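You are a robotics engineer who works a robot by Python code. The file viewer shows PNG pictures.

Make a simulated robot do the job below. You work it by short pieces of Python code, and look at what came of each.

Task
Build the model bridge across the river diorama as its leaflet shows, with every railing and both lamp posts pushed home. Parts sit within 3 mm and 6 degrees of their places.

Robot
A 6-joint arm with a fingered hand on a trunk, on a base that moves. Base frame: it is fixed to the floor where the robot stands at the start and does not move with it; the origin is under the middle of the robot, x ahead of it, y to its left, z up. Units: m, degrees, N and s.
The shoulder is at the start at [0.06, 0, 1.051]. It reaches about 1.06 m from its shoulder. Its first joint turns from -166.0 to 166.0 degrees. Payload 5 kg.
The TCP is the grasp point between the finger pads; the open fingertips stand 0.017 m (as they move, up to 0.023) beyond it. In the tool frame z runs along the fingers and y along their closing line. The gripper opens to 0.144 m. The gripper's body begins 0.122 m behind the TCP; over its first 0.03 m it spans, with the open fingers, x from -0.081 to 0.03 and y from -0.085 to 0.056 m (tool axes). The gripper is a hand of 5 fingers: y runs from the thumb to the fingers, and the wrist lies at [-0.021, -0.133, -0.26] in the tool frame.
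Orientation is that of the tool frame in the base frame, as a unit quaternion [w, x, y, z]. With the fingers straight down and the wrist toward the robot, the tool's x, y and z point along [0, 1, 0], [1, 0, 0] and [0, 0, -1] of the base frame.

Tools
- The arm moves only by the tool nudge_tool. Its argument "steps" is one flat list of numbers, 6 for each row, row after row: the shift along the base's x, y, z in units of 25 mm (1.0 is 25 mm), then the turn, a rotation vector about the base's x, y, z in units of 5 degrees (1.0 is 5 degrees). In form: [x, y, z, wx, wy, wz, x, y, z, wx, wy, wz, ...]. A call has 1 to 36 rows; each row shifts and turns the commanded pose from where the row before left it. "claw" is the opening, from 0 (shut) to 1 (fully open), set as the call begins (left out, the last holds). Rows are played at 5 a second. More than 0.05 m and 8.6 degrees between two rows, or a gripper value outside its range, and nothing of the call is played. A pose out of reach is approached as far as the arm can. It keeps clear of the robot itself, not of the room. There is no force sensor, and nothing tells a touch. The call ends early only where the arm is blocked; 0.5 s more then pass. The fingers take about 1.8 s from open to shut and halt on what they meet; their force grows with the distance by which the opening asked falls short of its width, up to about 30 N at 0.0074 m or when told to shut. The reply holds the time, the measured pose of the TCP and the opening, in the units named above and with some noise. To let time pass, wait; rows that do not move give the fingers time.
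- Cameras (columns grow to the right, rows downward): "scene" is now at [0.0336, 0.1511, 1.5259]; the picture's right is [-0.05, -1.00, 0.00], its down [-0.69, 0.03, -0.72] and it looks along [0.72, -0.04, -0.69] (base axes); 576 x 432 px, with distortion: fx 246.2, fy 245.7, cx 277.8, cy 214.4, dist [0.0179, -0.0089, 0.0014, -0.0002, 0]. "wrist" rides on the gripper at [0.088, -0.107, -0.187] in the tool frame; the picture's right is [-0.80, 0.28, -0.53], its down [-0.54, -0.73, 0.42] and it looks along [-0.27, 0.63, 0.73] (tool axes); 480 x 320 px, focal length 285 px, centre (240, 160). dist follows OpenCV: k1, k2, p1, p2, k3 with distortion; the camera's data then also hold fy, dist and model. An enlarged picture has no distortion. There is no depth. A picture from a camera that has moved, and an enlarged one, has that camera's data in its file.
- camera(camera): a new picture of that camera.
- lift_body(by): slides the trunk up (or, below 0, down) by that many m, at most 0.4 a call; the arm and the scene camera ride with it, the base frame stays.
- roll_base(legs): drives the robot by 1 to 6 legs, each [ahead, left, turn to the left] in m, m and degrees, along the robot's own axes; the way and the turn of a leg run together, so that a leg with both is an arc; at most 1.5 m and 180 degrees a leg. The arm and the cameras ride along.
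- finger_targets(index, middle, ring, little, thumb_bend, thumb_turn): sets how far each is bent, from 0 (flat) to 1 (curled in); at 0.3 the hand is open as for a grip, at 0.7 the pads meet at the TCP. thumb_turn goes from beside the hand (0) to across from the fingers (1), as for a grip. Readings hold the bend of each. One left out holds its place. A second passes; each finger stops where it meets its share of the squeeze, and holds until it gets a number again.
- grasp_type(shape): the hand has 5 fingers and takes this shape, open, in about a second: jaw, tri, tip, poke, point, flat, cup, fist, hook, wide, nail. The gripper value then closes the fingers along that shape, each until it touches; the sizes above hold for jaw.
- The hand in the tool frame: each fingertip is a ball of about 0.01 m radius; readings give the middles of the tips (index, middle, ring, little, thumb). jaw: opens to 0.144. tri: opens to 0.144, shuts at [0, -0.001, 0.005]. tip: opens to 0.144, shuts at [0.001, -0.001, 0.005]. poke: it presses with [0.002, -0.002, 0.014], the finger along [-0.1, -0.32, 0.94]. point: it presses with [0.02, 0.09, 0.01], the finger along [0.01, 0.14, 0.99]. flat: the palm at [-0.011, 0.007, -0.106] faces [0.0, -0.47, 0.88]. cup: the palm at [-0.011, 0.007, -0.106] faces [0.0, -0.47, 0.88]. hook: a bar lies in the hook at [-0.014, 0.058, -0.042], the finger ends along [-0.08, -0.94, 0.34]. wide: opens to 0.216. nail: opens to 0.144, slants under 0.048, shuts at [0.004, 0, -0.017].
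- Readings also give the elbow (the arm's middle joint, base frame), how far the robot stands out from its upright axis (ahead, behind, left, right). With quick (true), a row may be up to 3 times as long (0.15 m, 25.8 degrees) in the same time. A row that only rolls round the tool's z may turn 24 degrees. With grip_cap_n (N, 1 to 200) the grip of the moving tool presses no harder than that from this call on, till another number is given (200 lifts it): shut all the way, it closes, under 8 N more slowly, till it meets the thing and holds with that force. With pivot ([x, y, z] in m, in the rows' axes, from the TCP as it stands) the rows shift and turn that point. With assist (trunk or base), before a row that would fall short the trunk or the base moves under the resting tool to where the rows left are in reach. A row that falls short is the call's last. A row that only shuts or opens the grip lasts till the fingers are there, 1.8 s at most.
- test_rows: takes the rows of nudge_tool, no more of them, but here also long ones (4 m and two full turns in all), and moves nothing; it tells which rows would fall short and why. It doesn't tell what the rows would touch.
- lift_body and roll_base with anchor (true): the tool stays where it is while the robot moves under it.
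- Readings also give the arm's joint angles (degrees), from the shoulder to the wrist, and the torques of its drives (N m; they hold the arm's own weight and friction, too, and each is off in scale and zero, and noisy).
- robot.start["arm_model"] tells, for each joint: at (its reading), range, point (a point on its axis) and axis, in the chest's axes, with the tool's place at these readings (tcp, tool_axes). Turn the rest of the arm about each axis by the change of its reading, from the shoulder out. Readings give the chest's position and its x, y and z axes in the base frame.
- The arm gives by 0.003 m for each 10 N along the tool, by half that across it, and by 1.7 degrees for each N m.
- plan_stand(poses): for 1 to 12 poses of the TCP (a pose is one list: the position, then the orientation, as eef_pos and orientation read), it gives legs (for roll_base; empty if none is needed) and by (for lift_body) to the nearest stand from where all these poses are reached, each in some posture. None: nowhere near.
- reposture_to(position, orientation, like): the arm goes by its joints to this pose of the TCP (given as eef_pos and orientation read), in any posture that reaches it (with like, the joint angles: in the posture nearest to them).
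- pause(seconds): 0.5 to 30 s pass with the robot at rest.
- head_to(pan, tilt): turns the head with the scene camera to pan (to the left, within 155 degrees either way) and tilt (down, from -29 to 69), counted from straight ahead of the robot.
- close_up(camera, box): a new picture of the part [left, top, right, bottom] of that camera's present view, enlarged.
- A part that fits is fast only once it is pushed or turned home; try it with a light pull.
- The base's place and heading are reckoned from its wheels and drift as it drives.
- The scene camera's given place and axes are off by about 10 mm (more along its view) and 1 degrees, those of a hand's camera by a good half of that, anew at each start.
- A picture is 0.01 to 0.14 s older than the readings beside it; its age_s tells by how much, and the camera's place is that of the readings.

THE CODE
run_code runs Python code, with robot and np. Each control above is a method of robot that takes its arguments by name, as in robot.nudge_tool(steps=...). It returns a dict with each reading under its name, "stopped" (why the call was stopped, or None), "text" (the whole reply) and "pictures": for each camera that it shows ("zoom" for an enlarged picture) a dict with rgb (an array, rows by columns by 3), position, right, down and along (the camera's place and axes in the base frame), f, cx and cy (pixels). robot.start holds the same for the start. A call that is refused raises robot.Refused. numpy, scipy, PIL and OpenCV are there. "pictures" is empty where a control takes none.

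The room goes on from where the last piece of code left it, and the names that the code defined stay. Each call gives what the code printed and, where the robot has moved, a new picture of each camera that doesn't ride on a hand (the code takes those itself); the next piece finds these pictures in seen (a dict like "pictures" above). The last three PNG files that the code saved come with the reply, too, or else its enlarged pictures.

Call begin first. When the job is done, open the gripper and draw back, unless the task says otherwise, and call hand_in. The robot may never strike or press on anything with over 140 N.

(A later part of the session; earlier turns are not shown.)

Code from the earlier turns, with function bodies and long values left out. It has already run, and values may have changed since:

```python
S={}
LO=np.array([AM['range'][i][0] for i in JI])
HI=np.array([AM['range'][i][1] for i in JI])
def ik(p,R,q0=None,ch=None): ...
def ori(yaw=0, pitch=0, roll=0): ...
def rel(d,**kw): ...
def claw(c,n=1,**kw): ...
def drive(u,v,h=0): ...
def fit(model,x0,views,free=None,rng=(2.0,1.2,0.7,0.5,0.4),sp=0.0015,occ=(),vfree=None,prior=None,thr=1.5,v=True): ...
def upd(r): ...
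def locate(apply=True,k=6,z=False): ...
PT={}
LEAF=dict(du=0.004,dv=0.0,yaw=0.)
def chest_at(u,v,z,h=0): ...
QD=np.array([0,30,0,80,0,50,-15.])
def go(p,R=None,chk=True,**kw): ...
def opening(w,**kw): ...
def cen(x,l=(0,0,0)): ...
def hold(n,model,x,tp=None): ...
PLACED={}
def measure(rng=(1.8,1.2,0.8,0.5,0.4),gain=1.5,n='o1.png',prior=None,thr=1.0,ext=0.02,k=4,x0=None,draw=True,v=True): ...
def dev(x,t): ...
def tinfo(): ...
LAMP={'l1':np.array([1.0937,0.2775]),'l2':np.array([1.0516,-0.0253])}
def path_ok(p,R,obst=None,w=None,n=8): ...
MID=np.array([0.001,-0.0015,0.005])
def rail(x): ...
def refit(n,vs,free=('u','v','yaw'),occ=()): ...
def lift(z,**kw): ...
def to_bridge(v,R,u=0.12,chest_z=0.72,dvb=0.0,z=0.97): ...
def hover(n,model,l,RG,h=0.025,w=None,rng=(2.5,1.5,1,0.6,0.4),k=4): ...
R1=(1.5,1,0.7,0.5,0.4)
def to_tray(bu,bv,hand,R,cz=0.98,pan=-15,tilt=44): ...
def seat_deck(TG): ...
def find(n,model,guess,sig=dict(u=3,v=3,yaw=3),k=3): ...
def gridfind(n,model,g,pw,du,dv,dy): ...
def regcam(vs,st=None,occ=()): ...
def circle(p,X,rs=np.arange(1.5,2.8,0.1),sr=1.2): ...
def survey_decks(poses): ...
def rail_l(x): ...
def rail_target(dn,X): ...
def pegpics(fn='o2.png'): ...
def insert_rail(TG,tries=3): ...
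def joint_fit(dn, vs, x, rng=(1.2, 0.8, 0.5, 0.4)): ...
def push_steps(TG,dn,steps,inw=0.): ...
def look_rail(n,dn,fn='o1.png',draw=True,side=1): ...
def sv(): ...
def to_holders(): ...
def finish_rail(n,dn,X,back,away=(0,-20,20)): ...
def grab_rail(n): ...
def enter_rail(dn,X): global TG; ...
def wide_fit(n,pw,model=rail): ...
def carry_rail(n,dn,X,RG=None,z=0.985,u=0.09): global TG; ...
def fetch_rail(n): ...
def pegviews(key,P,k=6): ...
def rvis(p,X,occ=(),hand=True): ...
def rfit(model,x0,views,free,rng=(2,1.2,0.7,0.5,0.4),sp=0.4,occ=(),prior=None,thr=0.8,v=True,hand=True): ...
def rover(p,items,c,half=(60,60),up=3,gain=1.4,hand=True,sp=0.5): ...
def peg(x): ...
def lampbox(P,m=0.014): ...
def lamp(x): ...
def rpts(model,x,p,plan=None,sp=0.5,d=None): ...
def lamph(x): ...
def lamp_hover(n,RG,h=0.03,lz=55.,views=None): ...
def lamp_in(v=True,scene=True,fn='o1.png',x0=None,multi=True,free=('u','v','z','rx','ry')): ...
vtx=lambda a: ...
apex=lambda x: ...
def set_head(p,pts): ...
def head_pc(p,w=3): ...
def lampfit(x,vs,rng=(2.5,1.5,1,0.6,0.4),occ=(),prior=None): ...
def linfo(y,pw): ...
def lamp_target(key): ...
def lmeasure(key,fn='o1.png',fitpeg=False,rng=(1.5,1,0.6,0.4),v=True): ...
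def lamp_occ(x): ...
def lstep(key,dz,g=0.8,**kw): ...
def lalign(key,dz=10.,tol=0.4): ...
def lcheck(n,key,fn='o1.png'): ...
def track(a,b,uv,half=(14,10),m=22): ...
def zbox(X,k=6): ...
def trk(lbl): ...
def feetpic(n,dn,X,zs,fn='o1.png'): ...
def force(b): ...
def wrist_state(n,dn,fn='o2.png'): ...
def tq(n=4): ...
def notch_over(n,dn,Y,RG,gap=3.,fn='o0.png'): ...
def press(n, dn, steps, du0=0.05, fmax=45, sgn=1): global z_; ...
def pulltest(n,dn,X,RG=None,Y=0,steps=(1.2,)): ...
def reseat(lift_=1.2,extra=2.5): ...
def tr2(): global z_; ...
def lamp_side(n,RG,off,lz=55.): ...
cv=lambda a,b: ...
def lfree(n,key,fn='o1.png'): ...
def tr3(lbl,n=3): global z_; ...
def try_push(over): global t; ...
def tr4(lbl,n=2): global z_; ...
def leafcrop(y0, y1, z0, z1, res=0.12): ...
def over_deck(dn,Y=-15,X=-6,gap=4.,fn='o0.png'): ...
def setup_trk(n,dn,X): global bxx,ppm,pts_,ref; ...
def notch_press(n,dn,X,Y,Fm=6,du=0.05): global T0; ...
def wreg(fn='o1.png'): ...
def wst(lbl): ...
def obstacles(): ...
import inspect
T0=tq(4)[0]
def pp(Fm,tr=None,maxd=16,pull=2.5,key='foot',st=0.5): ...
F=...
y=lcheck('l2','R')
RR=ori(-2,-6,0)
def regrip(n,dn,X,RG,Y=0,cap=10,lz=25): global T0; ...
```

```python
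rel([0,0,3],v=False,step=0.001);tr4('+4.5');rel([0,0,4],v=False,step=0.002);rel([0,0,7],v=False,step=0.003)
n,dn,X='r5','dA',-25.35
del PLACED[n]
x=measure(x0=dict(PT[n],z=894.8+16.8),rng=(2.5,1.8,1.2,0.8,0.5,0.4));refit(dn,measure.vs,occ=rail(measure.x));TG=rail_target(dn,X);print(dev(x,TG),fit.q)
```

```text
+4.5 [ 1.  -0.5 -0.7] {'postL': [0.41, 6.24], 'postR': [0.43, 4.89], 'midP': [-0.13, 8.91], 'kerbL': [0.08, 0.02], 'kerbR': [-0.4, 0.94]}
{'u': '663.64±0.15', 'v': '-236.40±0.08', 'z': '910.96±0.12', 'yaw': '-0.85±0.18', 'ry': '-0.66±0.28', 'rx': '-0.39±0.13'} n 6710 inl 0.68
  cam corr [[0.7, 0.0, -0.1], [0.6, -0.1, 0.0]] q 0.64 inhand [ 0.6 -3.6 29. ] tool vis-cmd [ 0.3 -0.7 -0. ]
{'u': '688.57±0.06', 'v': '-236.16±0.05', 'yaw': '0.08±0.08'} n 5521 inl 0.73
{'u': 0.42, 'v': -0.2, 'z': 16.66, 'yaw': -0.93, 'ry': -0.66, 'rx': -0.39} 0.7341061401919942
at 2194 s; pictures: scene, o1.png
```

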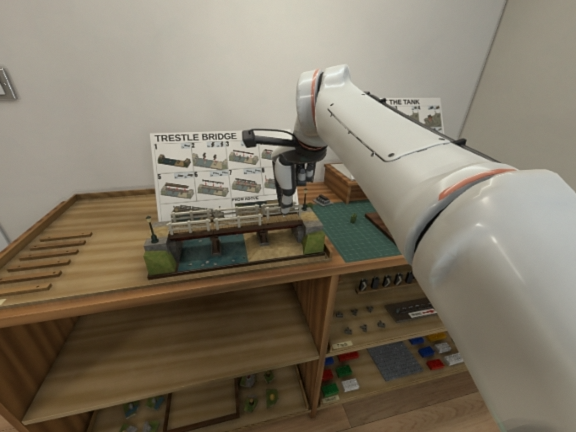

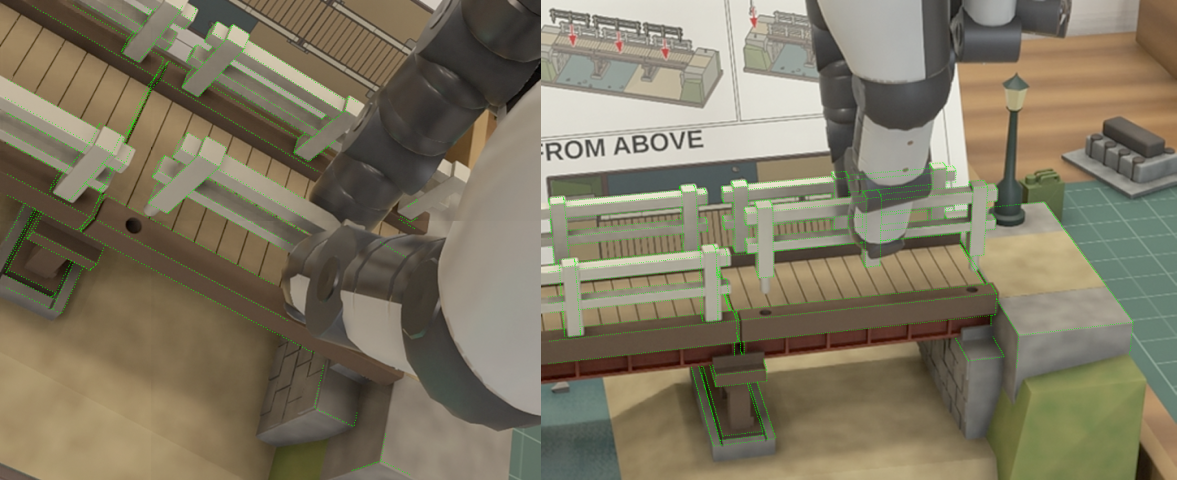

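```python
rel([0,0,6],v=False,step=0.003);measure(v=False,rng=R1)
print(enter_rail(dn,X))
print(joint_fit(dn,measure.vs,measure.x))
```

```text
17 {'u': 0.79, 'v': 0.06, 'z': 16.21, 'yaw': -0.12, 'ry': -0.41, 'rx': -0.12} ([1.1, 9.0, 6.5], [0.7, -14.3, 3.9]) 0.73
11.5 {'u': 0.09, 'v': -0.27, 'z': 11.4, 'yaw': 1.0, 'ry': -0.72, 'rx': -0.08} ([1.1, 9.0, 6.5], [0.7, -14.3, 3.9]) 0.71
{'u': '688.70±0.06', 'v': '-236.16±0.05', 'yaw': '0.20±0.08'} n 5494 inl 0.71
10.3 {'u': 0.16, 'v': -0.11, 'z': 10.89, 'yaw': 0.38, 'ry': -0.29, 'rx': -0.08} ([1.1, 9.0, 6.5], [0.7, -14.3, 3.9]) 0.72
5.3 {'u': 0.43, 'v': -0.16, 'z': 5.15, 'yaw': -0.09, 'ry': 0.05, 'rx': -0.03} ([1.1, 9.0, 6.5], [0.7, -14.3, 3.9]) 0.7
True
([array([-24.99,  40.9 ,   5.07]), array([-25.06, -41.1 ,   4.93])], {'u': 0.02, 'v': -0.07, 'z': 0.16, 'yaw': 0.01, 'ry': 0.21, 'rx': -0.11})
at 2197 s; pictures: scene, o1.png
```

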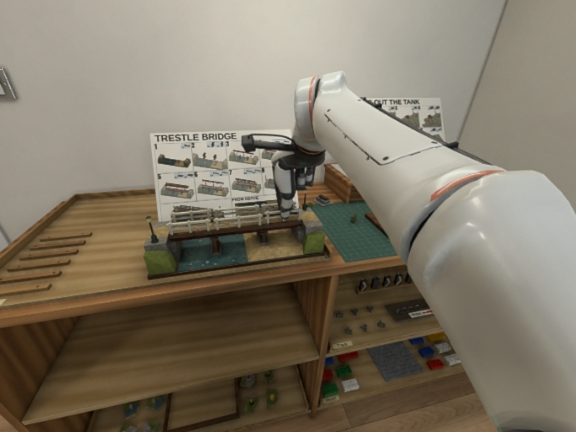

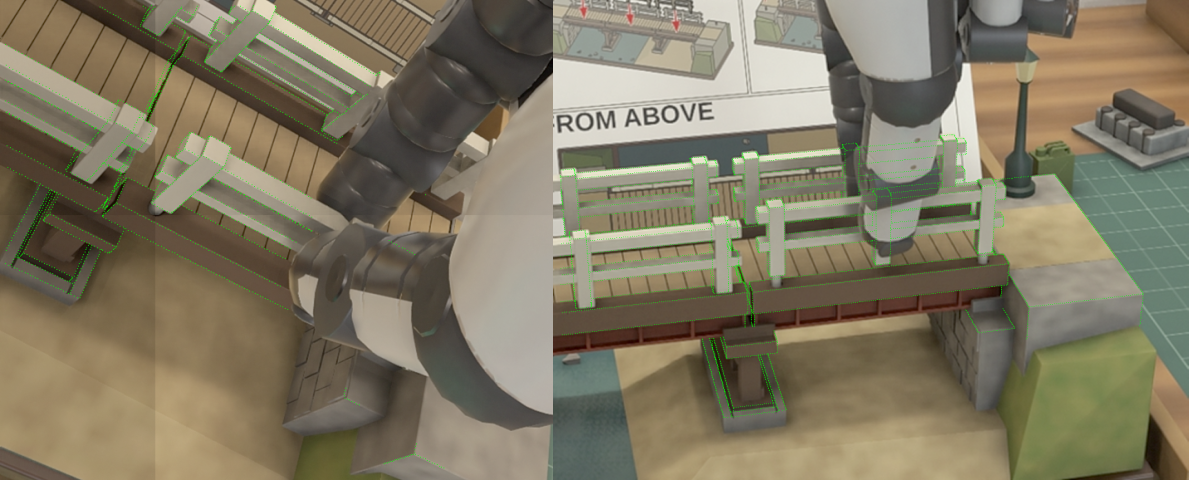

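```python
rel([-0.2,0,-3],v=False,step=0.001);setup_trk(n,dn,X);T0=tq(4)[0]
def pdown(Fm,maxd=14,st=0.6,inw=0.):
    tot=0
    for i in range(maxd):
        rel([inw*st,0,-st],v=False);tot-=st;F,t=tr4(f'dn {tot:.1f}',3)
        if (F[0]+F[1])/2>Fm: break
    return t
def pup(t0,maxd=12,st=0.5,lim=0.8,pull=2.0):
    tot=0
    for i in range(maxd):
        rel([0,0,st],v=False);tot+=st;F,t=tr4(f'up {tot:.1f}',3)
        if F[1]<-pull or min(t['postL'][1]-t0['postL'][1],t['postR'][1]-t0['postR'][1])>lim: break
    return t
t0=pdown(3);t1=pup(t0)
```

```text
dn -0.6 [0.9 0.7 0.1] {'postL': [-0.21, -0.67], 'postR': [0.02, -0.32], 'midP': [-0.58, -0.64], 'kerbL': [-0.03, 0.29], 'kerbR': [0.04, -0.01]}
dn -1.2 [ 0.1 -0.  -0.2] {'postL': [-0.64, -1.03], 'postR': [-0.42, -0.65], 'midP': [-0.98, -1.04], 'kerbL': [-0.03, 0.35], 'kerbR': [0.04, 0.02]}
dn -1.8 [2.3 0.5 1.1] {'postL': [-0.53, -1.71], 'postR': [-0.49, -1.24], 'midP': [-0.52, -1.87], 'kerbL': [-0.05, 0.46], 'kerbR': [0.04, 0.0]}
dn -2.4 [2.4 1.5 0.6] {'postL': [-0.13, -1.67], 'postR': [-0.1, -1.03], 'midP': [-0.03, -1.84], 'kerbL': [-0.0, 0.43], 'kerbR': [0.06, -0.02]}
dn -3.0 [5.  2.6 1.9] {'postL': [-0.31, -1.77], 'postR': [-0.27, -1.14], 'midP': [-0.43, -1.96], 'kerbL': [-0.06, 0.3], 'kerbR': [-0.01, -0.06]}
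up 0.5 [3.2 1.8 1.8] {'postL': [-0.14, -1.92], 'postR': [-0.16, -1.05], 'midP': [-0.31, -1.98], 'kerbL': [-0.11, 0.38], 'kerbR': [-0.01, -0.03]}
up 1.0 [3.1 1.8 2. ] {'postL': [-0.14, -1.92], 'postR': [-0.17, -1.04], 'midP': [-0.32, -1.98], 'kerbL': [-0.12, 0.36], 'kerbR': [-0.01, -0.04]}
up 1.5 [ 0.3 -0.3  0.1] {'postL': [-0.94, -1.43], 'postR': [-0.77, -1.1], 'midP': [-1.25, -1.41], 'kerbL': [-0.15, 0.51], 'kerbR': [-0.01, 0.03]}
up 2.0 [0.4 0.7 0. ] {'postL': [-0.7, -1.63], 'postR': [-0.69, -0.96], 'midP': [-0.88, -1.45], 'kerbL': [-0.15, 0.45], 'kerbR': [0.0, -0.0]}
up 2.5 [1.3 0.5 0.3] {'postL': [-0.66, -1.61], 'postR': [-0.61, -0.81], 'midP': [-0.84, -1.44], 'kerbL': [-0.15, 0.44], 'kerbR': [0.01, 0.03]}
up 3.0 [ 0.7 -0.2  0.2] {'postL': [-0.14, -0.75], 'postR': [0.06, -0.01], 'midP': [-0.13, -0.38], 'kerbL': [-0.01, 0.01], 'kerbR': [0.06, -0.07]}
at 2222 s; pictures: scene, 6456_zoom.png, 6461_zoom.png, 6466_zoom.png
```

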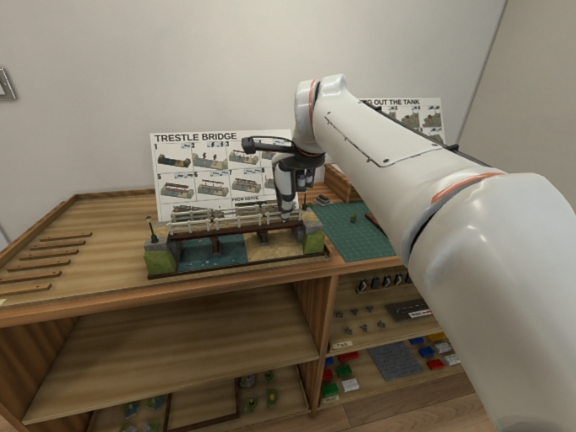

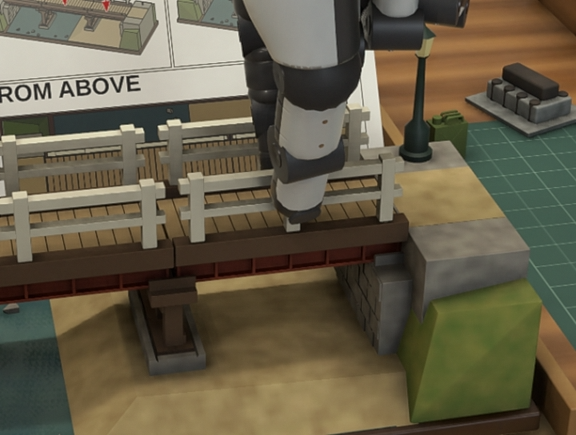

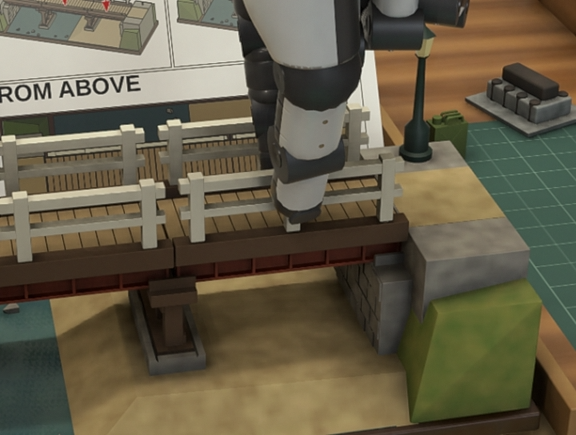

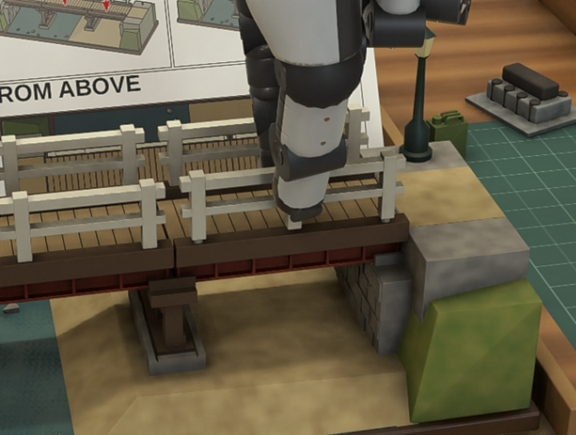

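```python
rel([0,0,-2.5],v=False,step=0.001);t0=pdown(7,st=0.8);rel([0,0,1.5],v=False,step=0.001);t1=pup(t0,st=0.6)
```

```text
dn -0.8 [4.4 3.5 2.8] {'postL': [-0.44, -2.26], 'postR': [-0.43, -1.42], 'midP': [-0.7, -2.53], 'kerbL': [-0.1, 0.0], 'kerbR': [0.02, -0.11]}
dn -1.6 [5.4 3.7 3.3] {'postL': [-0.74, -2.24], 'postR': [-0.76, -1.5], 'midP': [-1.08, -2.87], 'kerbL': [-0.26, 0.01], 'kerbR': [-0.1, -0.21]}
dn -2.4 [7.1 5.2 3.8] {'postL': [-0.45, -2.24], 'postR': [-0.47, -1.46], 'midP': [-0.58, -3.33], 'kerbL': [-0.1, 0.03], 'kerbR': [-0.01, -0.16]}
dn -3.2 [7.1 4.3 3.2] {'postL': [-0.45, -2.24], 'postR': [-0.47, -1.45], 'midP': [-0.57, -3.32], 'kerbL': [-0.09, 0.03], 'kerbR': [0.0, -0.14]}
dn -4.0 [9.6 7.  5. ] {'postL': [-0.55, -2.24], 'postR': [-0.59, -1.37], 'midP': [-0.56, -3.34], 'kerbL': [-0.18, -0.03], 'kerbR': [-0.08, -0.21]}
up 0.6 [5.5 4.1 3.3] {'postL': [-0.54, -2.22], 'postR': [-0.58, -1.32], 'midP': [-0.65, -2.8], 'kerbL': [-0.16, -0.0], 'kerbR': [-0.04, -0.12]}
up 1.2 [5.5 3.4 2.6] {'postL': [-0.46, -2.21], 'postR': [-0.47, -1.42], 'midP': [-0.86, -3.03], 'kerbL': [-0.11, 0.04], 'kerbR': [-0.01, -0.15]}
up 1.8 [5.6 4.5 2.9] {'postL': [-0.43, -2.2], 'postR': [-0.45, -1.42], 'midP': [-0.85, -3.02], 'kerbL': [-0.08, 0.08], 'kerbR': [0.01, -0.1]}
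up 2.4 [3.4 2.2 1.8] {'postL': [-0.14, -2.29], 'postR': [-0.09, -1.42], 'midP': [-0.04, -2.81], 'kerbL': [-0.01, 0.02], 'kerbR': [0.08, -0.07]}
up 3.0 [1.4 0.5 0.1] {'postL': [0.01, -1.95], 'postR': [0.02, -1.25], 'midP': [-0.32, -2.04], 'kerbL': [-0.04, 0.01], 'kerbR': [0.04, -0.1]}
up 3.6 [ 0.1  0.4 -0.1] {'postL': [-0.36, -1.55], 'postR': [-0.38, -0.65], 'midP': [-0.59, -1.51], 'kerbL': [-0.0, 0.08], 'kerbR': [0.03, 0.04]}
up 4.2 [0.6 0.2 0.4] {'postL': [-0.28, -0.94], 'postR': [-0.27, -0.13], 'midP': [-0.65, -0.55], 'kerbL': [-0.02, 0.01], 'kerbR': [0.06, -0.05]}
at 2246 s; pictures: scene, 6519_zoom.png, 6524_zoom.png, 6529_zoom.png
```

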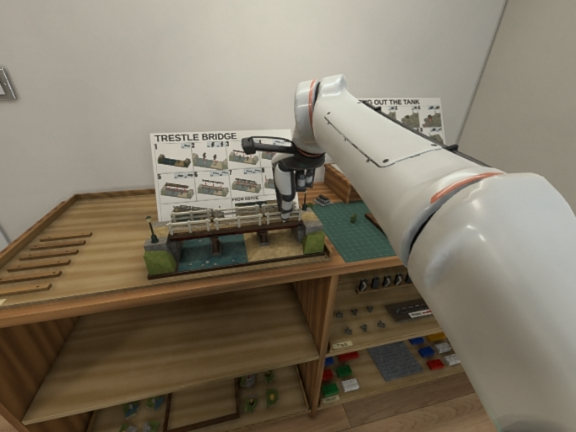

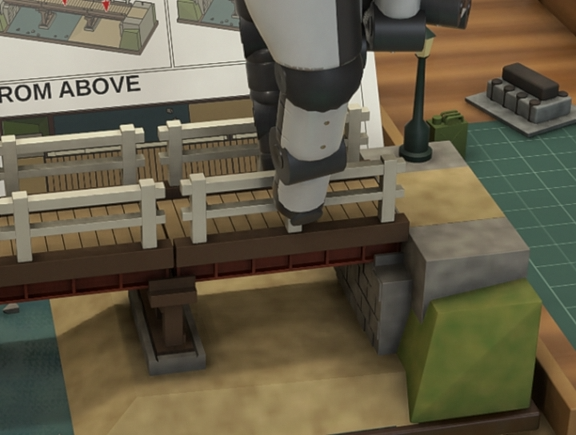

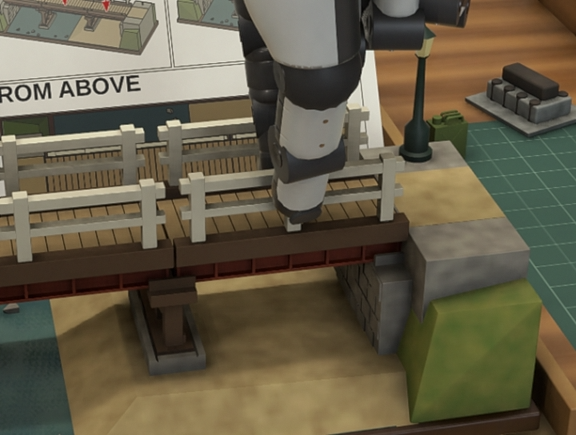

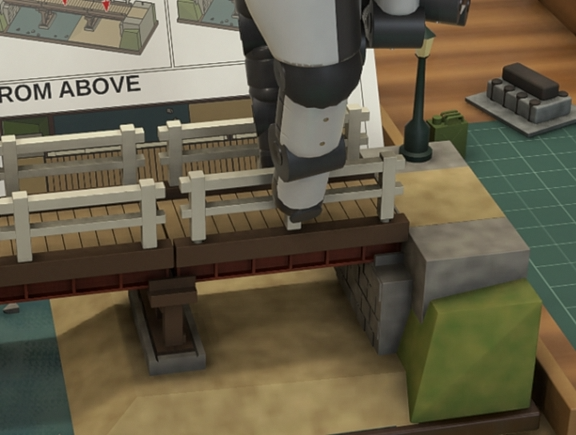

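```python
claw(0,grip_cap_n=20);tr4('cap20')
rel([0,0,-3],v=False,step=0.001);t0=pdown(14,st=1.0,inw=0.05)
for i in range(8):
    rel([-0.05,0,1.0],v=False);F,t=tr4('rel',2)
    if (F[0]+F[1])/2<3: break
t1=pup(t0,st=0.6,lim=1.2)
```

```text
cap20 [0.3 1.1 0.2] {'postL': [-0.28, -0.67], 'postR': [-0.19, 0.03], 'midP': [-0.86, -0.16], 'kerbL': [-0.18, 0.08], 'kerbR': [0.01, -0.03]}
dn -1.0 [6.1 3.7 3.6] {'postL': [-0.35, -2.28], 'postR': [-0.31, -1.56], 'midP': [-0.76, -2.56], 'kerbL': [-0.19, 0.02], 'kerbR': [-0.0, -0.1]}
dn -2.0 [8.2 4.5 4.4] {'postL': [-0.46, -2.26], 'postR': [-0.47, -1.46], 'midP': [-0.61, -2.81], 'kerbL': [-0.29, 0.05], 'kerbR': [-0.09, -0.22]}
dn -3.0 [10.3  7.2  5.8] {'postL': [-0.4, -2.32], 'postR': [-0.4, -1.51], 'midP': [-0.66, -2.89], 'kerbL': [-0.23, -0.02], 'kerbR': [0.04, -0.25]}
dn -4.0 [12.4  7.9  6.3] {'postL': [-0.15, -2.43], 'postR': [-0.15, -1.5], 'midP': [-0.18, -3.35], 'kerbL': [-0.06, 0.0], 'kerbR': [-0.01, -0.18]}
dn -5.0 [14.8 10.3  8.4] {'postL': [-0.34, -2.55], 'postR': [-0.37, -1.68], 'midP': [-0.69, -3.47], 'kerbL': [-0.2, -0.11], 'kerbR': [0.01, -0.32]}
dn -6.0 [17.9 11.7  9.1] {'postL': [-0.46, -2.28], 'postR': [-0.54, -1.47], 'midP': [-0.83, -3.44], 'kerbL': [-0.33, 0.0], 'kerbR': [-0.35, 0.29]}
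rel [14.5  9.9  7.9] {'postL': [-0.16, -2.42], 'postR': [-0.21, -1.7], 'midP': [-0.44, -3.52], 'kerbL': [-0.13, -0.04], 'kerbR': [-0.04, -0.23]}
rel [13.2  9.1  7.8] {'postL': [-0.38, -2.5], 'postR': [-0.41, -1.6], 'midP': [-0.61, -3.49], 'kerbL': [-0.27, -0.06], 'kerbR': [0.01, -0.3]}
rel [10.3  7.   6.6] {'postL': [-0.45, -2.43], 'postR': [-0.49, -1.52], 'midP': [-0.55, -3.32], 'kerbL': [-0.31, 0.01], 'kerbR': [0.0, -0.27]}
rel [8.8 4.9 4.7] {'postL': [-0.12, -2.36], 'postR': [-0.11, -1.46], 'midP': [-0.32, -2.92], 'kerbL': [-0.07, 0.03], 'kerbR': [0.03, -0.08]}
rel [8.1 5.4 4.5] {'postL': [-0.36, -2.3], 'postR': [-0.37, -1.46], 'midP': [-0.53, -2.92], 'kerbL': [-0.2, -0.01], 'kerbR': [-0.05, -0.15]}
rel [5.6 3.6 2.6] {'postL': [-0.29, -2.18], 'postR': [-0.35, -1.33], 'midP': [-0.57, -2.47], 'kerbL': [-0.17, 0.05], 'kerbR': [-0.04, -0.07]}
rel [2.5 3.3 1. ] {'postL': [0.18, -2.06], 'postR': [0.09, -1.21], 'midP': [-0.31, -2.04], 'kerbL': [0.06, 0.05], 'kerbR': [0.1, -0.02]}
up 0.6 [0.5 0.4 0.4] {'postL': [-0.79, -1.22], 'postR': [-0.32, -1.86], 'midP': [-1.25, -1.45], 'kerbL': [-0.68, 0.61], 'kerbR': [0.08, 0.17]}
up 1.2 [0.2 0.7 0.1] {'postL': [-0.79, -1.21], 'postR': [-0.34, -1.94], 'midP': [-1.25, -1.48], 'kerbL': [-0.71, 0.6], 'kerbR': [0.07, 0.12]}
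up 1.8 [ 0.5 -0.1 -0.4] {'postL': [-0.22, -0.43], 'postR': [-0.08, -0.07], 'midP': [-0.49, 0.0], 'kerbL': [-0.4, 0.33], 'kerbR': [0.05, 0.02]}
at 2275 s; pictures: scene, 6598_zoom.png, 6603_zoom.png, 6608_zoom.png
```

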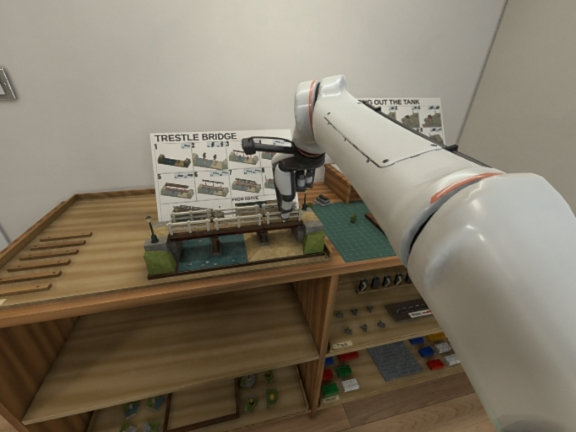

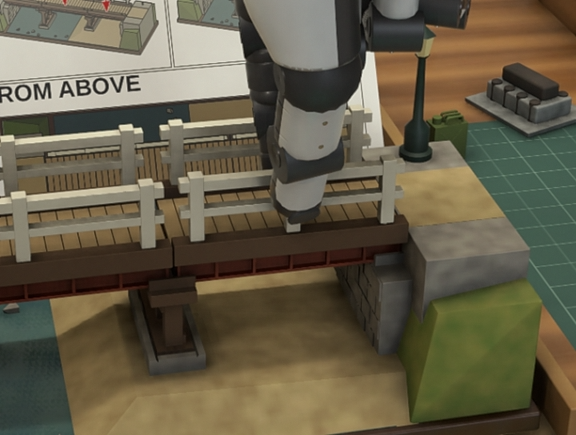

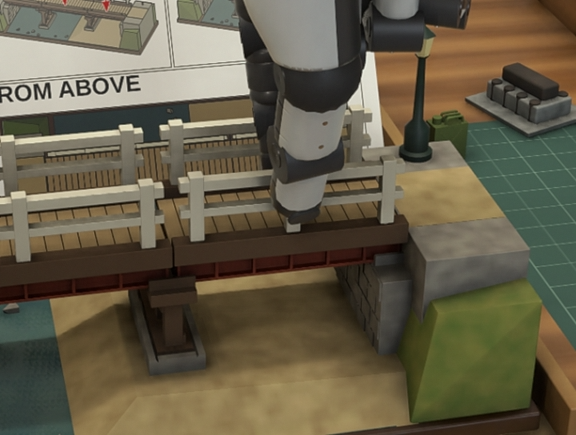

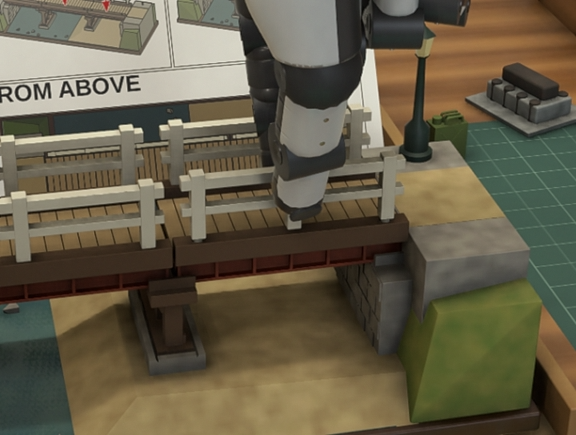

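```python
rel([0,0,-1.5],v=False,step=0.001);pdown(2);rel([0,0,0.8],v=False);opening(0.013);rel([0,0,10],step=0.003,v=False);rel([0,0,12],step=0.006,v=False)
PT[n]=dict(PT[n],**dict(rail_target(dn,X),z=894.8));PLACED[n]=(rail,PT[n])
print(look_rail(n,dn))
for k in ['g1','g2','g3','g4','g5','g6','tA','tB']: print(k,{a:round(float(b),1) for a,b in PT[k].items()})
print([ (j['range'],round(j['at'])) for j in robot.start['arm_model']['joints']] if 'joints' in robot.start['arm_model'] else robot.start['arm_model'])
regrip(n,dn,X,RR,Y=41,cap=8)
```

```text
dn -0.6 [0.5 0.6 0.3] {'postL': [-0.09, -1.97], 'postR': [-0.09, -0.96], 'midP': [-0.37, -1.4], 'kerbL': [-0.29, 0.03], 'kerbR': [0.11, -0.07]}
dn -1.2 [4.3 3.2 2.1] {'postL': [-0.44, -1.95], 'postR': [-0.49, -1.06], 'midP': [-0.6, -1.83], 'kerbL': [-0.34, -0.07], 'kerbR': [0.01, -0.04]}
([array([-25.79,  40.82,   0.53]), array([-25.5 , -41.18,   0.59])], {'u': -0.2, 'v': 0.25, 'z': -0.11, 'yaw': -0.08, 'ry': 0.61, 'rx': -0.21}, array([1. , 0.3, 0.3]))
g1 {'rx': 0.0, 'ry': 0.0, 'u': 672.0, 'v': -123.2, 'z': 870.2, 'yaw': -0.1, 'L': 121.0, 'W': 8.0, 'H': 14.0}
g2 {'rx': 0.0, 'ry': 0.0, 'u': 671.7, 'v': -8.6, 'z': 870.2, 'yaw': 0.3, 'L': 100.0, 'W': 8.0, 'H': 14.0}
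g3 {'rx': 0.0, 'ry': 0.0, 'u': 705.8, 'v': -123.0, 'z': 870.2, 'yaw': -0.1, 'L': 121.0, 'W': 8.0, 'H': 14.0}
g4 {'rx': 0.0, 'ry': 0.0, 'u': 705.5, 'v': -237.4, 'z': 870.2, 'yaw': -0.3, 'L': 100.0, 'W': 8.0, 'H': 14.0}
g5 {'rx': 0.0, 'ry': 0.0, 'u': 705.3, 'v': -9.3, 'z': 870.2, 'yaw': 0.2, 'L': 100.0, 'W': 8.0, 'H': 14.0}
g6 {'rx': 0.0, 'ry': 0.0, 'u': 671.6, 'v': -237.4, 'z': 870.2, 'yaw': -0.2, 'L': 100.0, 'W': 8.0, 'H': 14.0}
tA {'Fx': 28.0, 'Fy': 8.0, 'Fz': 7.7, 'Cx': 28.0, 'Cy': 10.0, 'Ct': 5.3, 'u': 688.8, 'v': -185.1, 'z': 833.6, 'yaw': 179.9, 'H': 36.3, 'ry': -0.0, 'rx': -0.1}
tB {'rx': -0.1, 'ry': 0.7, 'Fx': 28.0, 'Fy': 8.0, 'Fz': 7.7, 'Cx': 28.0, 'Cy': 10.0, 'Ct': 5.3, 'u': 689.4, 'v': -60.5, 'z': 820.1, 'yaw': 180.0, 'H': 50.0}
{'at': [40.47, -12.75, 0.0, 117.92, 15.51, 57.69, -70.95], 'range': [[-164.0, 164.0], [-84.0, 118.0], [0.0, 0.0], [2.0, 147.0], [-164.0, 164.0], [-164.0, 164.0], [-172.0, 172.0]], 'point': [[0.0597, 0.0001, -0.1714], [0.0597, 0.0001, 0.0003], [0.0418, 0.0153, 0.1038], [0.0292, 0.026, 0.3539], [0.1334, -0.0629, 0.3574], [0.3383, -0.2377, 0.2844], [0.3804, -0.2377, 0.2285]], 'axis': [[0.0003, -0.0001, -1.0], [0.6491, 0.7607, 0.0002], [0.0, 0.0, 0.0], [0.6491, 0.7607, 0.0002], [0.7343, -0.6265, -0.2614], [0.9549, 0.282, 0.0929], [0.6017, -0.0006, -0.7987]], 'slides': [False, False, False, False, False, False, False], 'tcp': [0.4716, -0.2166, 0.0242], 'tool_axes': [[0.0006, 1.0, -0.0003], [1.0, -0.0006, -0.0001], [-0.0001, -0.0003, -1.0]]}
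hover r5 {'u': -0.94, 'v': -0.06, 'z': 0.0, 'yaw': -0.46, 'ry': 0.0, 'rx': 0.0} 0.92
open [ 0.1 -0.7  0. ] {'postL': [-0.34, -0.93], 'postR': [0.0, 0.07], 'midP': [-0.01, -0.01], 'kerbL': [0.0, 0.0], 'kerbR': [0.0, 0.0]}
w 0.0034 ([1.5, 10.5, 4.5], [0.6, -12.1, 4.1])
shut [ 1.1 -1.1 -0.5] {'postL': [-1.54, 4.03], 'postR': [-0.43, 0.59], 'midP': [-0.51, 1.35], 'kerbL': [-0.23, 0.82], 'kerbR': [-0.09, 0.07]}
at 2294 s; pictures: scene, o1.png, o0.png
```

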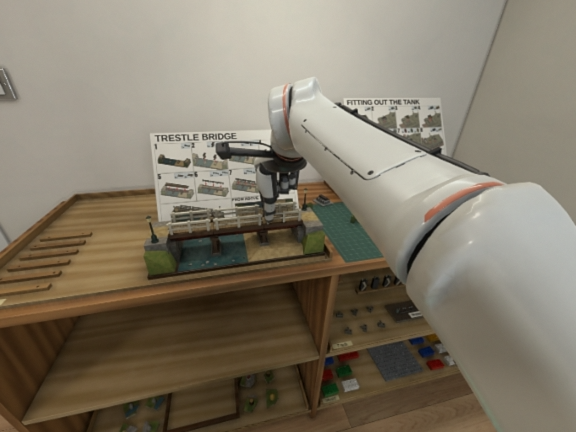

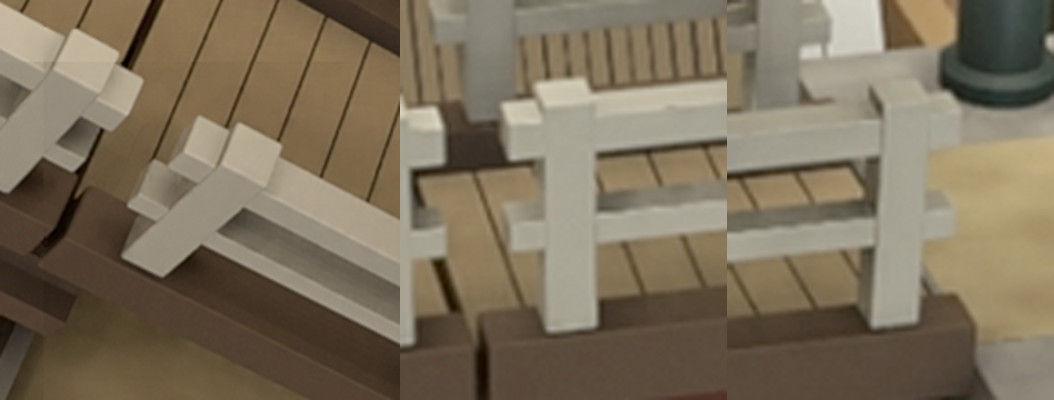

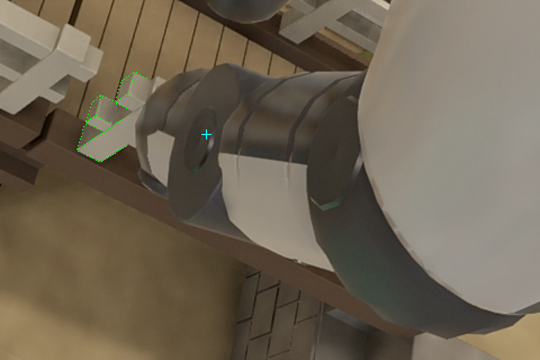

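```python
setup_trk(n,dn,X);t0=pdown(6,st=0.8,inw=0.05)
for i in range(8):
    rel([-0.05,0,0.9],v=False);F,t=tr4('rel',2)
    if (F[0]+F[1])/2<1.5: break
for i in range(3):
    rel([0,0,0.8],v=False);F,t=tr4('up',2)
```

```text
dn -0.8 [-0.1 -0.  -0.3] {'postL': [0.01, 0.0], 'postR': [-0.0, 0.09], 'midP': [0.01, -0.03], 'kerbL': [0.01, 0.04], 'kerbR': [0.01, 0.01]}
dn -1.6 [2.7 1.2 1. ] {'postL': [0.52, -0.78], 'postR': [0.51, -0.01], 'midP': [0.48, -0.49], 'kerbL': [0.14, 0.07], 'kerbR': [0.07, 0.0]}
dn -2.4 [2.7 1.2 0.7] {'postL': [0.54, -0.77], 'postR': [0.52, -0.01], 'midP': [0.48, -0.49], 'kerbL': [0.14, 0.07], 'kerbR': [0.07, -0.01]}
dn -3.2 [5.1 1.9 2.4] {'postL': [0.45, -0.81], 'postR': [0.39, 0.08], 'midP': [0.35, -0.47], 'kerbL': [0.04, 0.08], 'kerbR': [0.03, -0.03]}
dn -4.0 [5.2 2.4 2.7] {'postL': [0.24, -0.9], 'postR': [0.24, 0.18], 'midP': [0.14, -0.47], 'kerbL': [-0.04, 0.02], 'kerbR': [-0.04, -0.07]}
dn -4.8 [7.4 4.5 3.3] {'postL': [0.4, -1.03], 'postR': [0.4, 0.03], 'midP': [0.37, -0.52], 'kerbL': [0.06, 0.05], 'kerbR': [0.02, -0.06]}
dn -5.6 [10.5  6.7  5.5] {'postL': [0.2, -1.24], 'postR': [0.24, 0.11], 'midP': [0.18, -0.66], 'kerbL': [-0.06, 0.03], 'kerbR': [-0.08, -0.14]}
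rel [8.5 4.8 5.1] {'postL': [0.18, -1.53], 'postR': [0.35, -0.04], 'midP': [0.3, -0.82], 'kerbL': [-0.02, 0.04], 'kerbR': [-0.06, -0.14]}
rel [5.7 3.6 3.2] {'postL': [0.07, -1.42], 'postR': [0.25, 0.04], 'midP': [0.14, -0.84], 'kerbL': [-0.07, 0.02], 'kerbR': [-0.06, -0.07]}
rel [5.7 3.  2.4] {'postL': [0.18, -1.32], 'postR': [0.3, 0.03], 'midP': [0.21, -0.86], 'kerbL': [-0.04, 0.07], 'kerbR': [-0.04, -0.06]}
rel [3.4 1.8 1.6] {'postL': [0.15, -1.04], 'postR': [0.23, 0.13], 'midP': [0.16, -0.66], 'kerbL': [-0.04, 0.07], 'kerbR': [-0.02, -0.0]}
rel [ 0.1 -0.9 -1. ] {'postL': [0.55, -0.61], 'postR': [0.52, 0.03], 'midP': [0.53, -0.48], 'kerbL': [0.14, 0.16], 'kerbR': [0.08, 0.07]}
up [0.6 0.1 0.2] {'postL': [0.45, 0.21], 'postR': [0.34, 0.09], 'midP': [0.41, -0.05], 'kerbL': [0.05, 0.16], 'kerbR': [0.06, 0.06]}
up [-0.5 -0.8 -0.4] {'postL': [0.02, 0.73], 'postR': [-0.08, 0.21], 'midP': [-0.04, 0.4], 'kerbL': [-0.02, 0.18], 'kerbR': [-0.01, 0.05]}
up [-0.2 -0.8 -0.5] {'postL': [-0.25, 2.0], 'postR': [-0.16, 1.26], 'midP': [-0.23, 1.46], 'kerbL': [-0.06, 0.85], 'kerbR': [-0.06, 0.21]}
at 2318 s; pictures: scene, 6712_zoom.png, 6716_zoom.png, 6720_zoom.png
```

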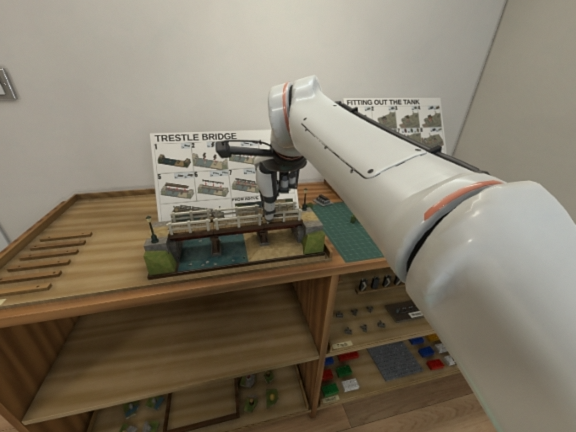

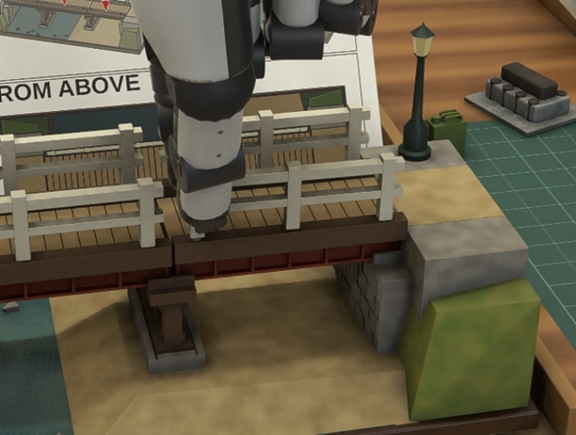

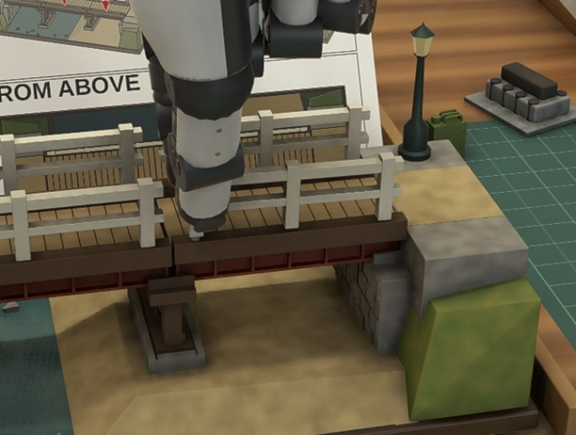

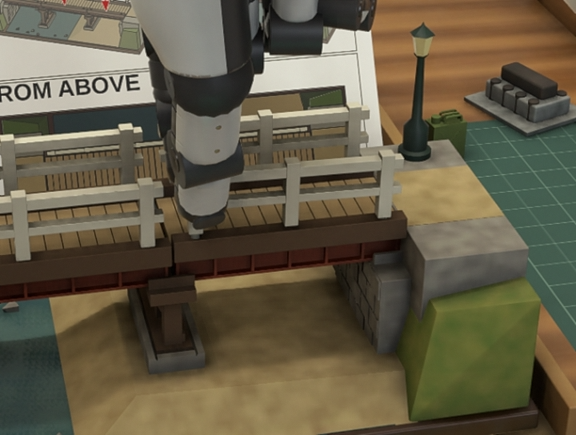

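```python
rel([0,0,-2.0],v=False,step=0.001);pdown(2);rel([0,0,0.8],v=False);opening(0.013);rel([0,0,10],step=0.003,v=False);rel([0,0,12],step=0.006,v=False)
print(look_rail(n,dn))
q0=np.array(S['r']['joint angles']);print(q0)
for sg in(1,-1):
    q=q0.copy();print('dir',sg)
    for z in np.linspace(0.95,1.03,4): q,e=ik(np.array([0.663,-0.236,z]),ori(-2,-6,0),q)
    for a in range(0,181,10):
        q,e=ik(np.array([0.663,-0.236,1.03]),ori(-2+sg*a,-6,0),q)
        if a%30==0: print(a,q.round(0),round(e,1))
```

```text
dn -0.6 [ 1.1  0.1 -0.8] {'postL': [0.6, -0.33], 'postR': [0.52, 0.09], 'midP': [0.53, -0.31], 'kerbL': [0.15, 0.16], 'kerbR': [0.09, 0.06]}
dn -1.2 [ 0.7 -0.3 -0.3] {'postL': [0.7, -0.33], 'postR': [0.57, 0.08], 'midP': [0.63, -0.2], 'kerbL': [0.18, 0.07], 'kerbR': [0.1, 0.05]}
dn -1.8 [3.9 2.  1.3] {'postL': [0.77, -0.89], 'postR': [0.69, 0.14], 'midP': [0.76, -0.44], 'kerbL': [0.28, 0.03], 'kerbR': [0.14, 0.03]}
([array([-25.21,  40.36,   0.46]), array([-25.48, -41.64,   0.65])], {'u': 0.12, 'v': -0.13, 'z': -0.24, 'yaw': -0.75, 'ry': 0.67, 'rx': -0.33}, array([ 1.1, -0.3,  0.2]))
[ -3.4 -13.1   0.   92.4 -22.4  67.7 -12.7]
dir 1
0 [  3.  -8.   0.  75. -23.  83. -25.] 0.0
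30 [ 14.  -1.   0.  68.  -1.  96. -68.] 0.0
60 [  18.   14.    0.   50.   -2.  125. -106.] 0.0
90 [  18.   28.    0.   31.  -23.  164. -152.] 18.6
120 [  15.   23.    0.   40.  -25.  164. -172.] 79.7
150 [   8.   16.    0.   49.  -24.  148. -172.] 158.9
180 [  -8.    5.    0.   65.  -37.  128. -172.] 234.9
dir -1
0 [  3.  -8.   0.  75. -23.  83. -25.] 0.0
30 [-10.  -5.   0.  72. -56.  95.  10.] 0.0
60 [-17.   7.   0.  58. -87. 126.  21.] 0.0
90 [ -18.   19.    0.   45. -124.  164.   10.] 17.8
120 [ -16.   15.    0.   53. -118.  164.   38.] 78.6
150 [ -11.   12.    0.   57. -101.  164.   70.] 128.1
180 [ -2.  11.   0.  56. -73. 164. 110.] 148.1
at 2329 s; pictures: scene, o1.png
```

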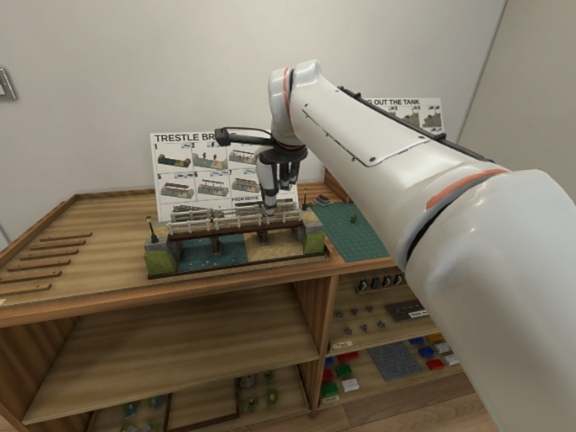

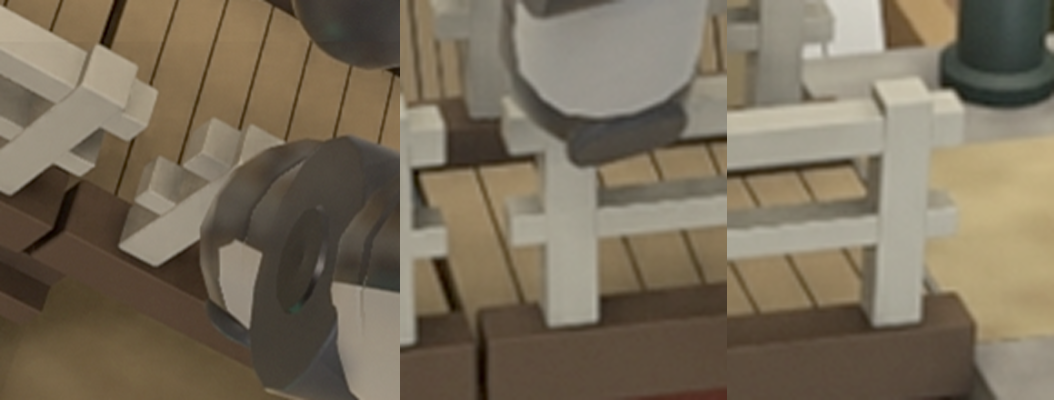

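```python
print(LO,HI)
def yawpath(b_,sg,pit,zt=1.03,P=(0.663,-0.236)):
    ch=chest_at(*b_);q=QD.copy();q[6]=-15;worst=0;qs=[]
    q,e=ik(np.array([*P,zt]),ori(-2,pit,0),q,ch);qs.append(q.round(0))
    for a in range(0,181,10):
        q,e=ik(np.array([*P,zt]),ori(-2+sg*a,pit,0),q,ch);worst=max(worst,e)
        if a in(90,180): qs.append(q.round(0))
    q,e=ik(np.array([*P,0.92]),ori(178,pit,0),q,ch);worst=max(worst,e);qs.append(q.round(0))
    return worst,qs
for cz in(0.95,1.17):
  for bu in(0.15,0.235):
    for bv in(-0.5,-0.236,0.05):
      for sg in(1,-1):
        w_,qs=yawpath((bu,bv,cz),sg,-6);print(cz,bu,bv,sg,round(w_,1),[q[[0,1,3,4,5,6]].astype(int).tolist() for q in qs[1:]])
```

```text
[-164.  -84.    2. -164. -164. -172.] [164. 118. 147. 164. 164. 172.]
0.95 0.15 -0.5 1 107.1 [[-12, 5, 94, 18, 88, -111], [-28, 21, 71, -26, 129, -172], [-29, 27, 78, -23, 119, -172]]
0.95 0.15 -0.5 -1 56.9 [[-44, 27, 64, -107, 164, 54], [-24, 29, 60, -52, 164, 139], [-24, 40, 59, -54, 164, 136]]
0.95 0.15 -0.236 1 168.3 [[19, 7, 91, 2, 117, -147], [-13, 5, 94, -39, 115, -172], [-12, 12, 101, -36, 105, -172]]
0.95 0.15 -0.236 -1 41.3 [[-20, 3, 97, -81, 121, 71], [-2, 18, 76, -72, 164, 110], [-1, 30, 76, -68, 160, 113]]
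0.95 0.15 0.05 1 227.4 [[43, 28, 62, -20, 140, -172], [9, 5, 105, -58, 93, -172], [10, 13, 109, -56, 86, -172]]
0.95 0.15 0.05 -1 42.0 [[16, 1, 99, -69, 88, 61], [23, 28, 63, -94, 164, 78], [24, 39, 62, -91, 164, 81]]
0.95 0.235 -0.5 1 88.8 [[-15, -8, 108, 19, 85, -109], [-32, 12, 83, -25, 129, -172], [-33, 18, 90, -21, 117, -172]]
0.95 0.235 -0.5 -1 41.2 [[-50, 17, 79, -100, 162, 64], [-28, 21, 73, -51, 164, 142], [-28, 27, 80, -35, 143, 154]]
0.95 0.235 -0.236 1 160.2 [[23, -5, 105, 0, 119, -152], [-16, -5, 106, -40, 118, -172], [-15, 2, 113, -36, 106, -172]]
0.95 0.235 -0.236 -1 28.0 [[-24, -10, 110, -82, 125, 73], [-2, 7, 91, -72, 164, 110], [-2, 16, 96, -55, 145, 126]]
0.95 0.235 0.05 1 226.1 [[47, 16, 78, -20, 134, -172], [9, -3, 116, -61, 96, -172], [11, 6, 120, -59, 87, -172]]
0.95 0.235 0.05 -1 22.3 [[20, -12, 112, -68, 84, 59], [27, 19, 76, -95, 164, 75], [27, 26, 81, -76, 146, 96]]
1.17 0.15 -0.5 1 74.3 [[-12, 16, 113, 38, 63, -128], [-29, 35, 81, -19, 108, -172], [-29, 45, 81, -16, 99, -172]]
1.17 0.15 -0.5 -1 0.0 [[-44, 34, 85, -67, 116, 104], [-24, 45, 67, -33, 137, 154], [-24, 53, 69, -23, 120, 161]]
1.17 0.15 -0.236 1 120.8 [[19, 18, 110, 18, 87, -153], [-12, 22, 104, -33, 95, -172], [-11, 33, 104, -29, 84, -172]]
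1.17 0.15 -0.236 -1 0.0 [[-20, 14, 115, -67, 89, 106], [-1, 35, 84, -46, 131, 135], [-1, 44, 86, -35, 114, 145]]
1.17 0.15 0.05 1 168.2 [[43, 39, 76, -7, 114, -172], [12, 23, 110, -54, 78, -172], [13, 34, 109, -52, 69, -172]]
1.17 0.15 0.05 -1 0.0 [[16, 13, 117, -72, 63, 95], [24, 45, 68, -68, 138, 106], [24, 53, 70, -56, 121, 120]]
1.17 0.235 -0.5 1 58.2 [[-15, 4, 128, 42, 59, -128], [-32, 26, 95, -16, 105, -172], [-32, 37, 95, -11, 94, -172]]
1.17 0.235 -0.5 -1 0.0 [[-50, 26, 98, -62, 113, 113], [-28, 33, 88, -22, 122, 164], [-28, 42, 90, -14, 106, 168]]
1.17 0.235 -0.236 1 110.0 [[23, 7, 124, 17, 86, -158], [-14, 13, 117, -31, 93, -172], [-12, 26, 117, -27, 80, -172]]
1.17 0.235 -0.236 -1 36.2 [[-24, 3, 129, -65, 89, 110], [-2, 23, 103, -39, 120, 142], [-2, 33, 105, -29, 102, 151]]
1.17 0.235 0.05 1 160.0 [[47, 29, 92, -8, 107, -172], [13, 16, 122, -56, 77, -172], [16, 29, 120, -54, 67, -172]]
1.17 0.235 0.05 -1 0.0 [[20, 1, 131, -74, 58, 97], [27, 32, 89, -60, 123, 116], [27, 41, 91, -51, 107, 128]]
at 2329 s; pictures: none, as the robot has not moved
```

```python
refit('dA',look_rail.vs,occ=rail(PT['r5']));PT['r5']=dict(PT['r5'],**dict(rail_target('dA',-25.35),z=894.8));PLACED['r5']=(rail,PT['r5'])
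go([0.663,-0.2,1.0],RR,v=False,step=0.012);go([0.663,-0.236,1.04],RR,v=False,step=0.012)
drive(0.09,-0.122)
lift(1.17,anchor=True);drive(0.15,-0.122);upd(robot.head_to(pan=-13,tilt=52))
go([0.663,-0.122,1.04],RR);print(locate())
for a in range(15,181,15):
    R_=ori(-2-a,-6,0);print(a,path_ok([0.663,-0.122,1.04],R_) if a<=90 else '')
```

```text
{'u': '688.91±0.08', 'v': '-235.99±0.06', 'yaw': '-0.33±0.10'} n 5672 inl 0.7
base [ 0.0912 -0.1203 -0.2029] None tcp [ 0.6637 -0.1234  1.0395]
chest z 1.1712 tcp [ 0.6637 -0.1236  1.0392]
base [ 0.1519 -0.1223 -0.2093] None tcp [ 0.7238 -0.1248  1.039 ]
at [ 0.6629 -0.1208  1.0398] err [ 0.1 -1.2  0.2] [ 0.2  0.1 -0.1] w 0.0136 q [2.6, -13.5, 0.0, 144.3, 2.5, 6.9, -6.8]
{'u': '688.84±0.14', 'v': '-122.03±0.08', 'yaw': '-0.07±0.05'} n 535 inl 0.9
{'u': 688.839883490827, 'v': -122.0278769683902, 'z': 810.0, 'yaw': -0.0735255408356841, 'Xa': 51.9537359296956, 'Ya': 165.11033736559014, 'Yb': 211.38396401012088, 'za': 78.13914924803865, 'Xl': 37.975831435085844, 'Yl': 150.23263558495412, 'zl': 59.7584165418623, 'Ys': 62.03704798781176, 'sx': 29.27042570618434, 'sy': 9.28374239379892, 't': 3.16585645713693, 'z1': 16.77840245610608, 'z2': 30.346141681443186}
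15 (np.True_, 'clear 168 mm, min|J6| 7, q=[ -6. -13.   0. 144. -67.  20.  73.]')
30 (np.True_, 'clear 168 mm, min|J6| 8, q=[-13. -10.   0. 141. -74.  37.  87.]')
45 (np.True_, 'clear 168 mm, min|J6| 9, q=[-18.  -5.   0. 136. -74.  53.  94.]')
60 (False, 'IK fails at 0.12 q=[ -1. -13.   0. 145. -51.  11.  53.] e=0.0')
75 (False, 'IK fails at 0.12 q=[ -2. -13.   0. 144. -57.  13.  60.] e=0.0')
90 (False, 'IK fails at 0.12 q=[ -3. -13.   0. 144. -62.  15.  66.] e=0.0')
105 
120 
135 
150 
165 
180
at 2345 s; pictures: scene, 6757_zoom.png, 6758_zoom.png
```

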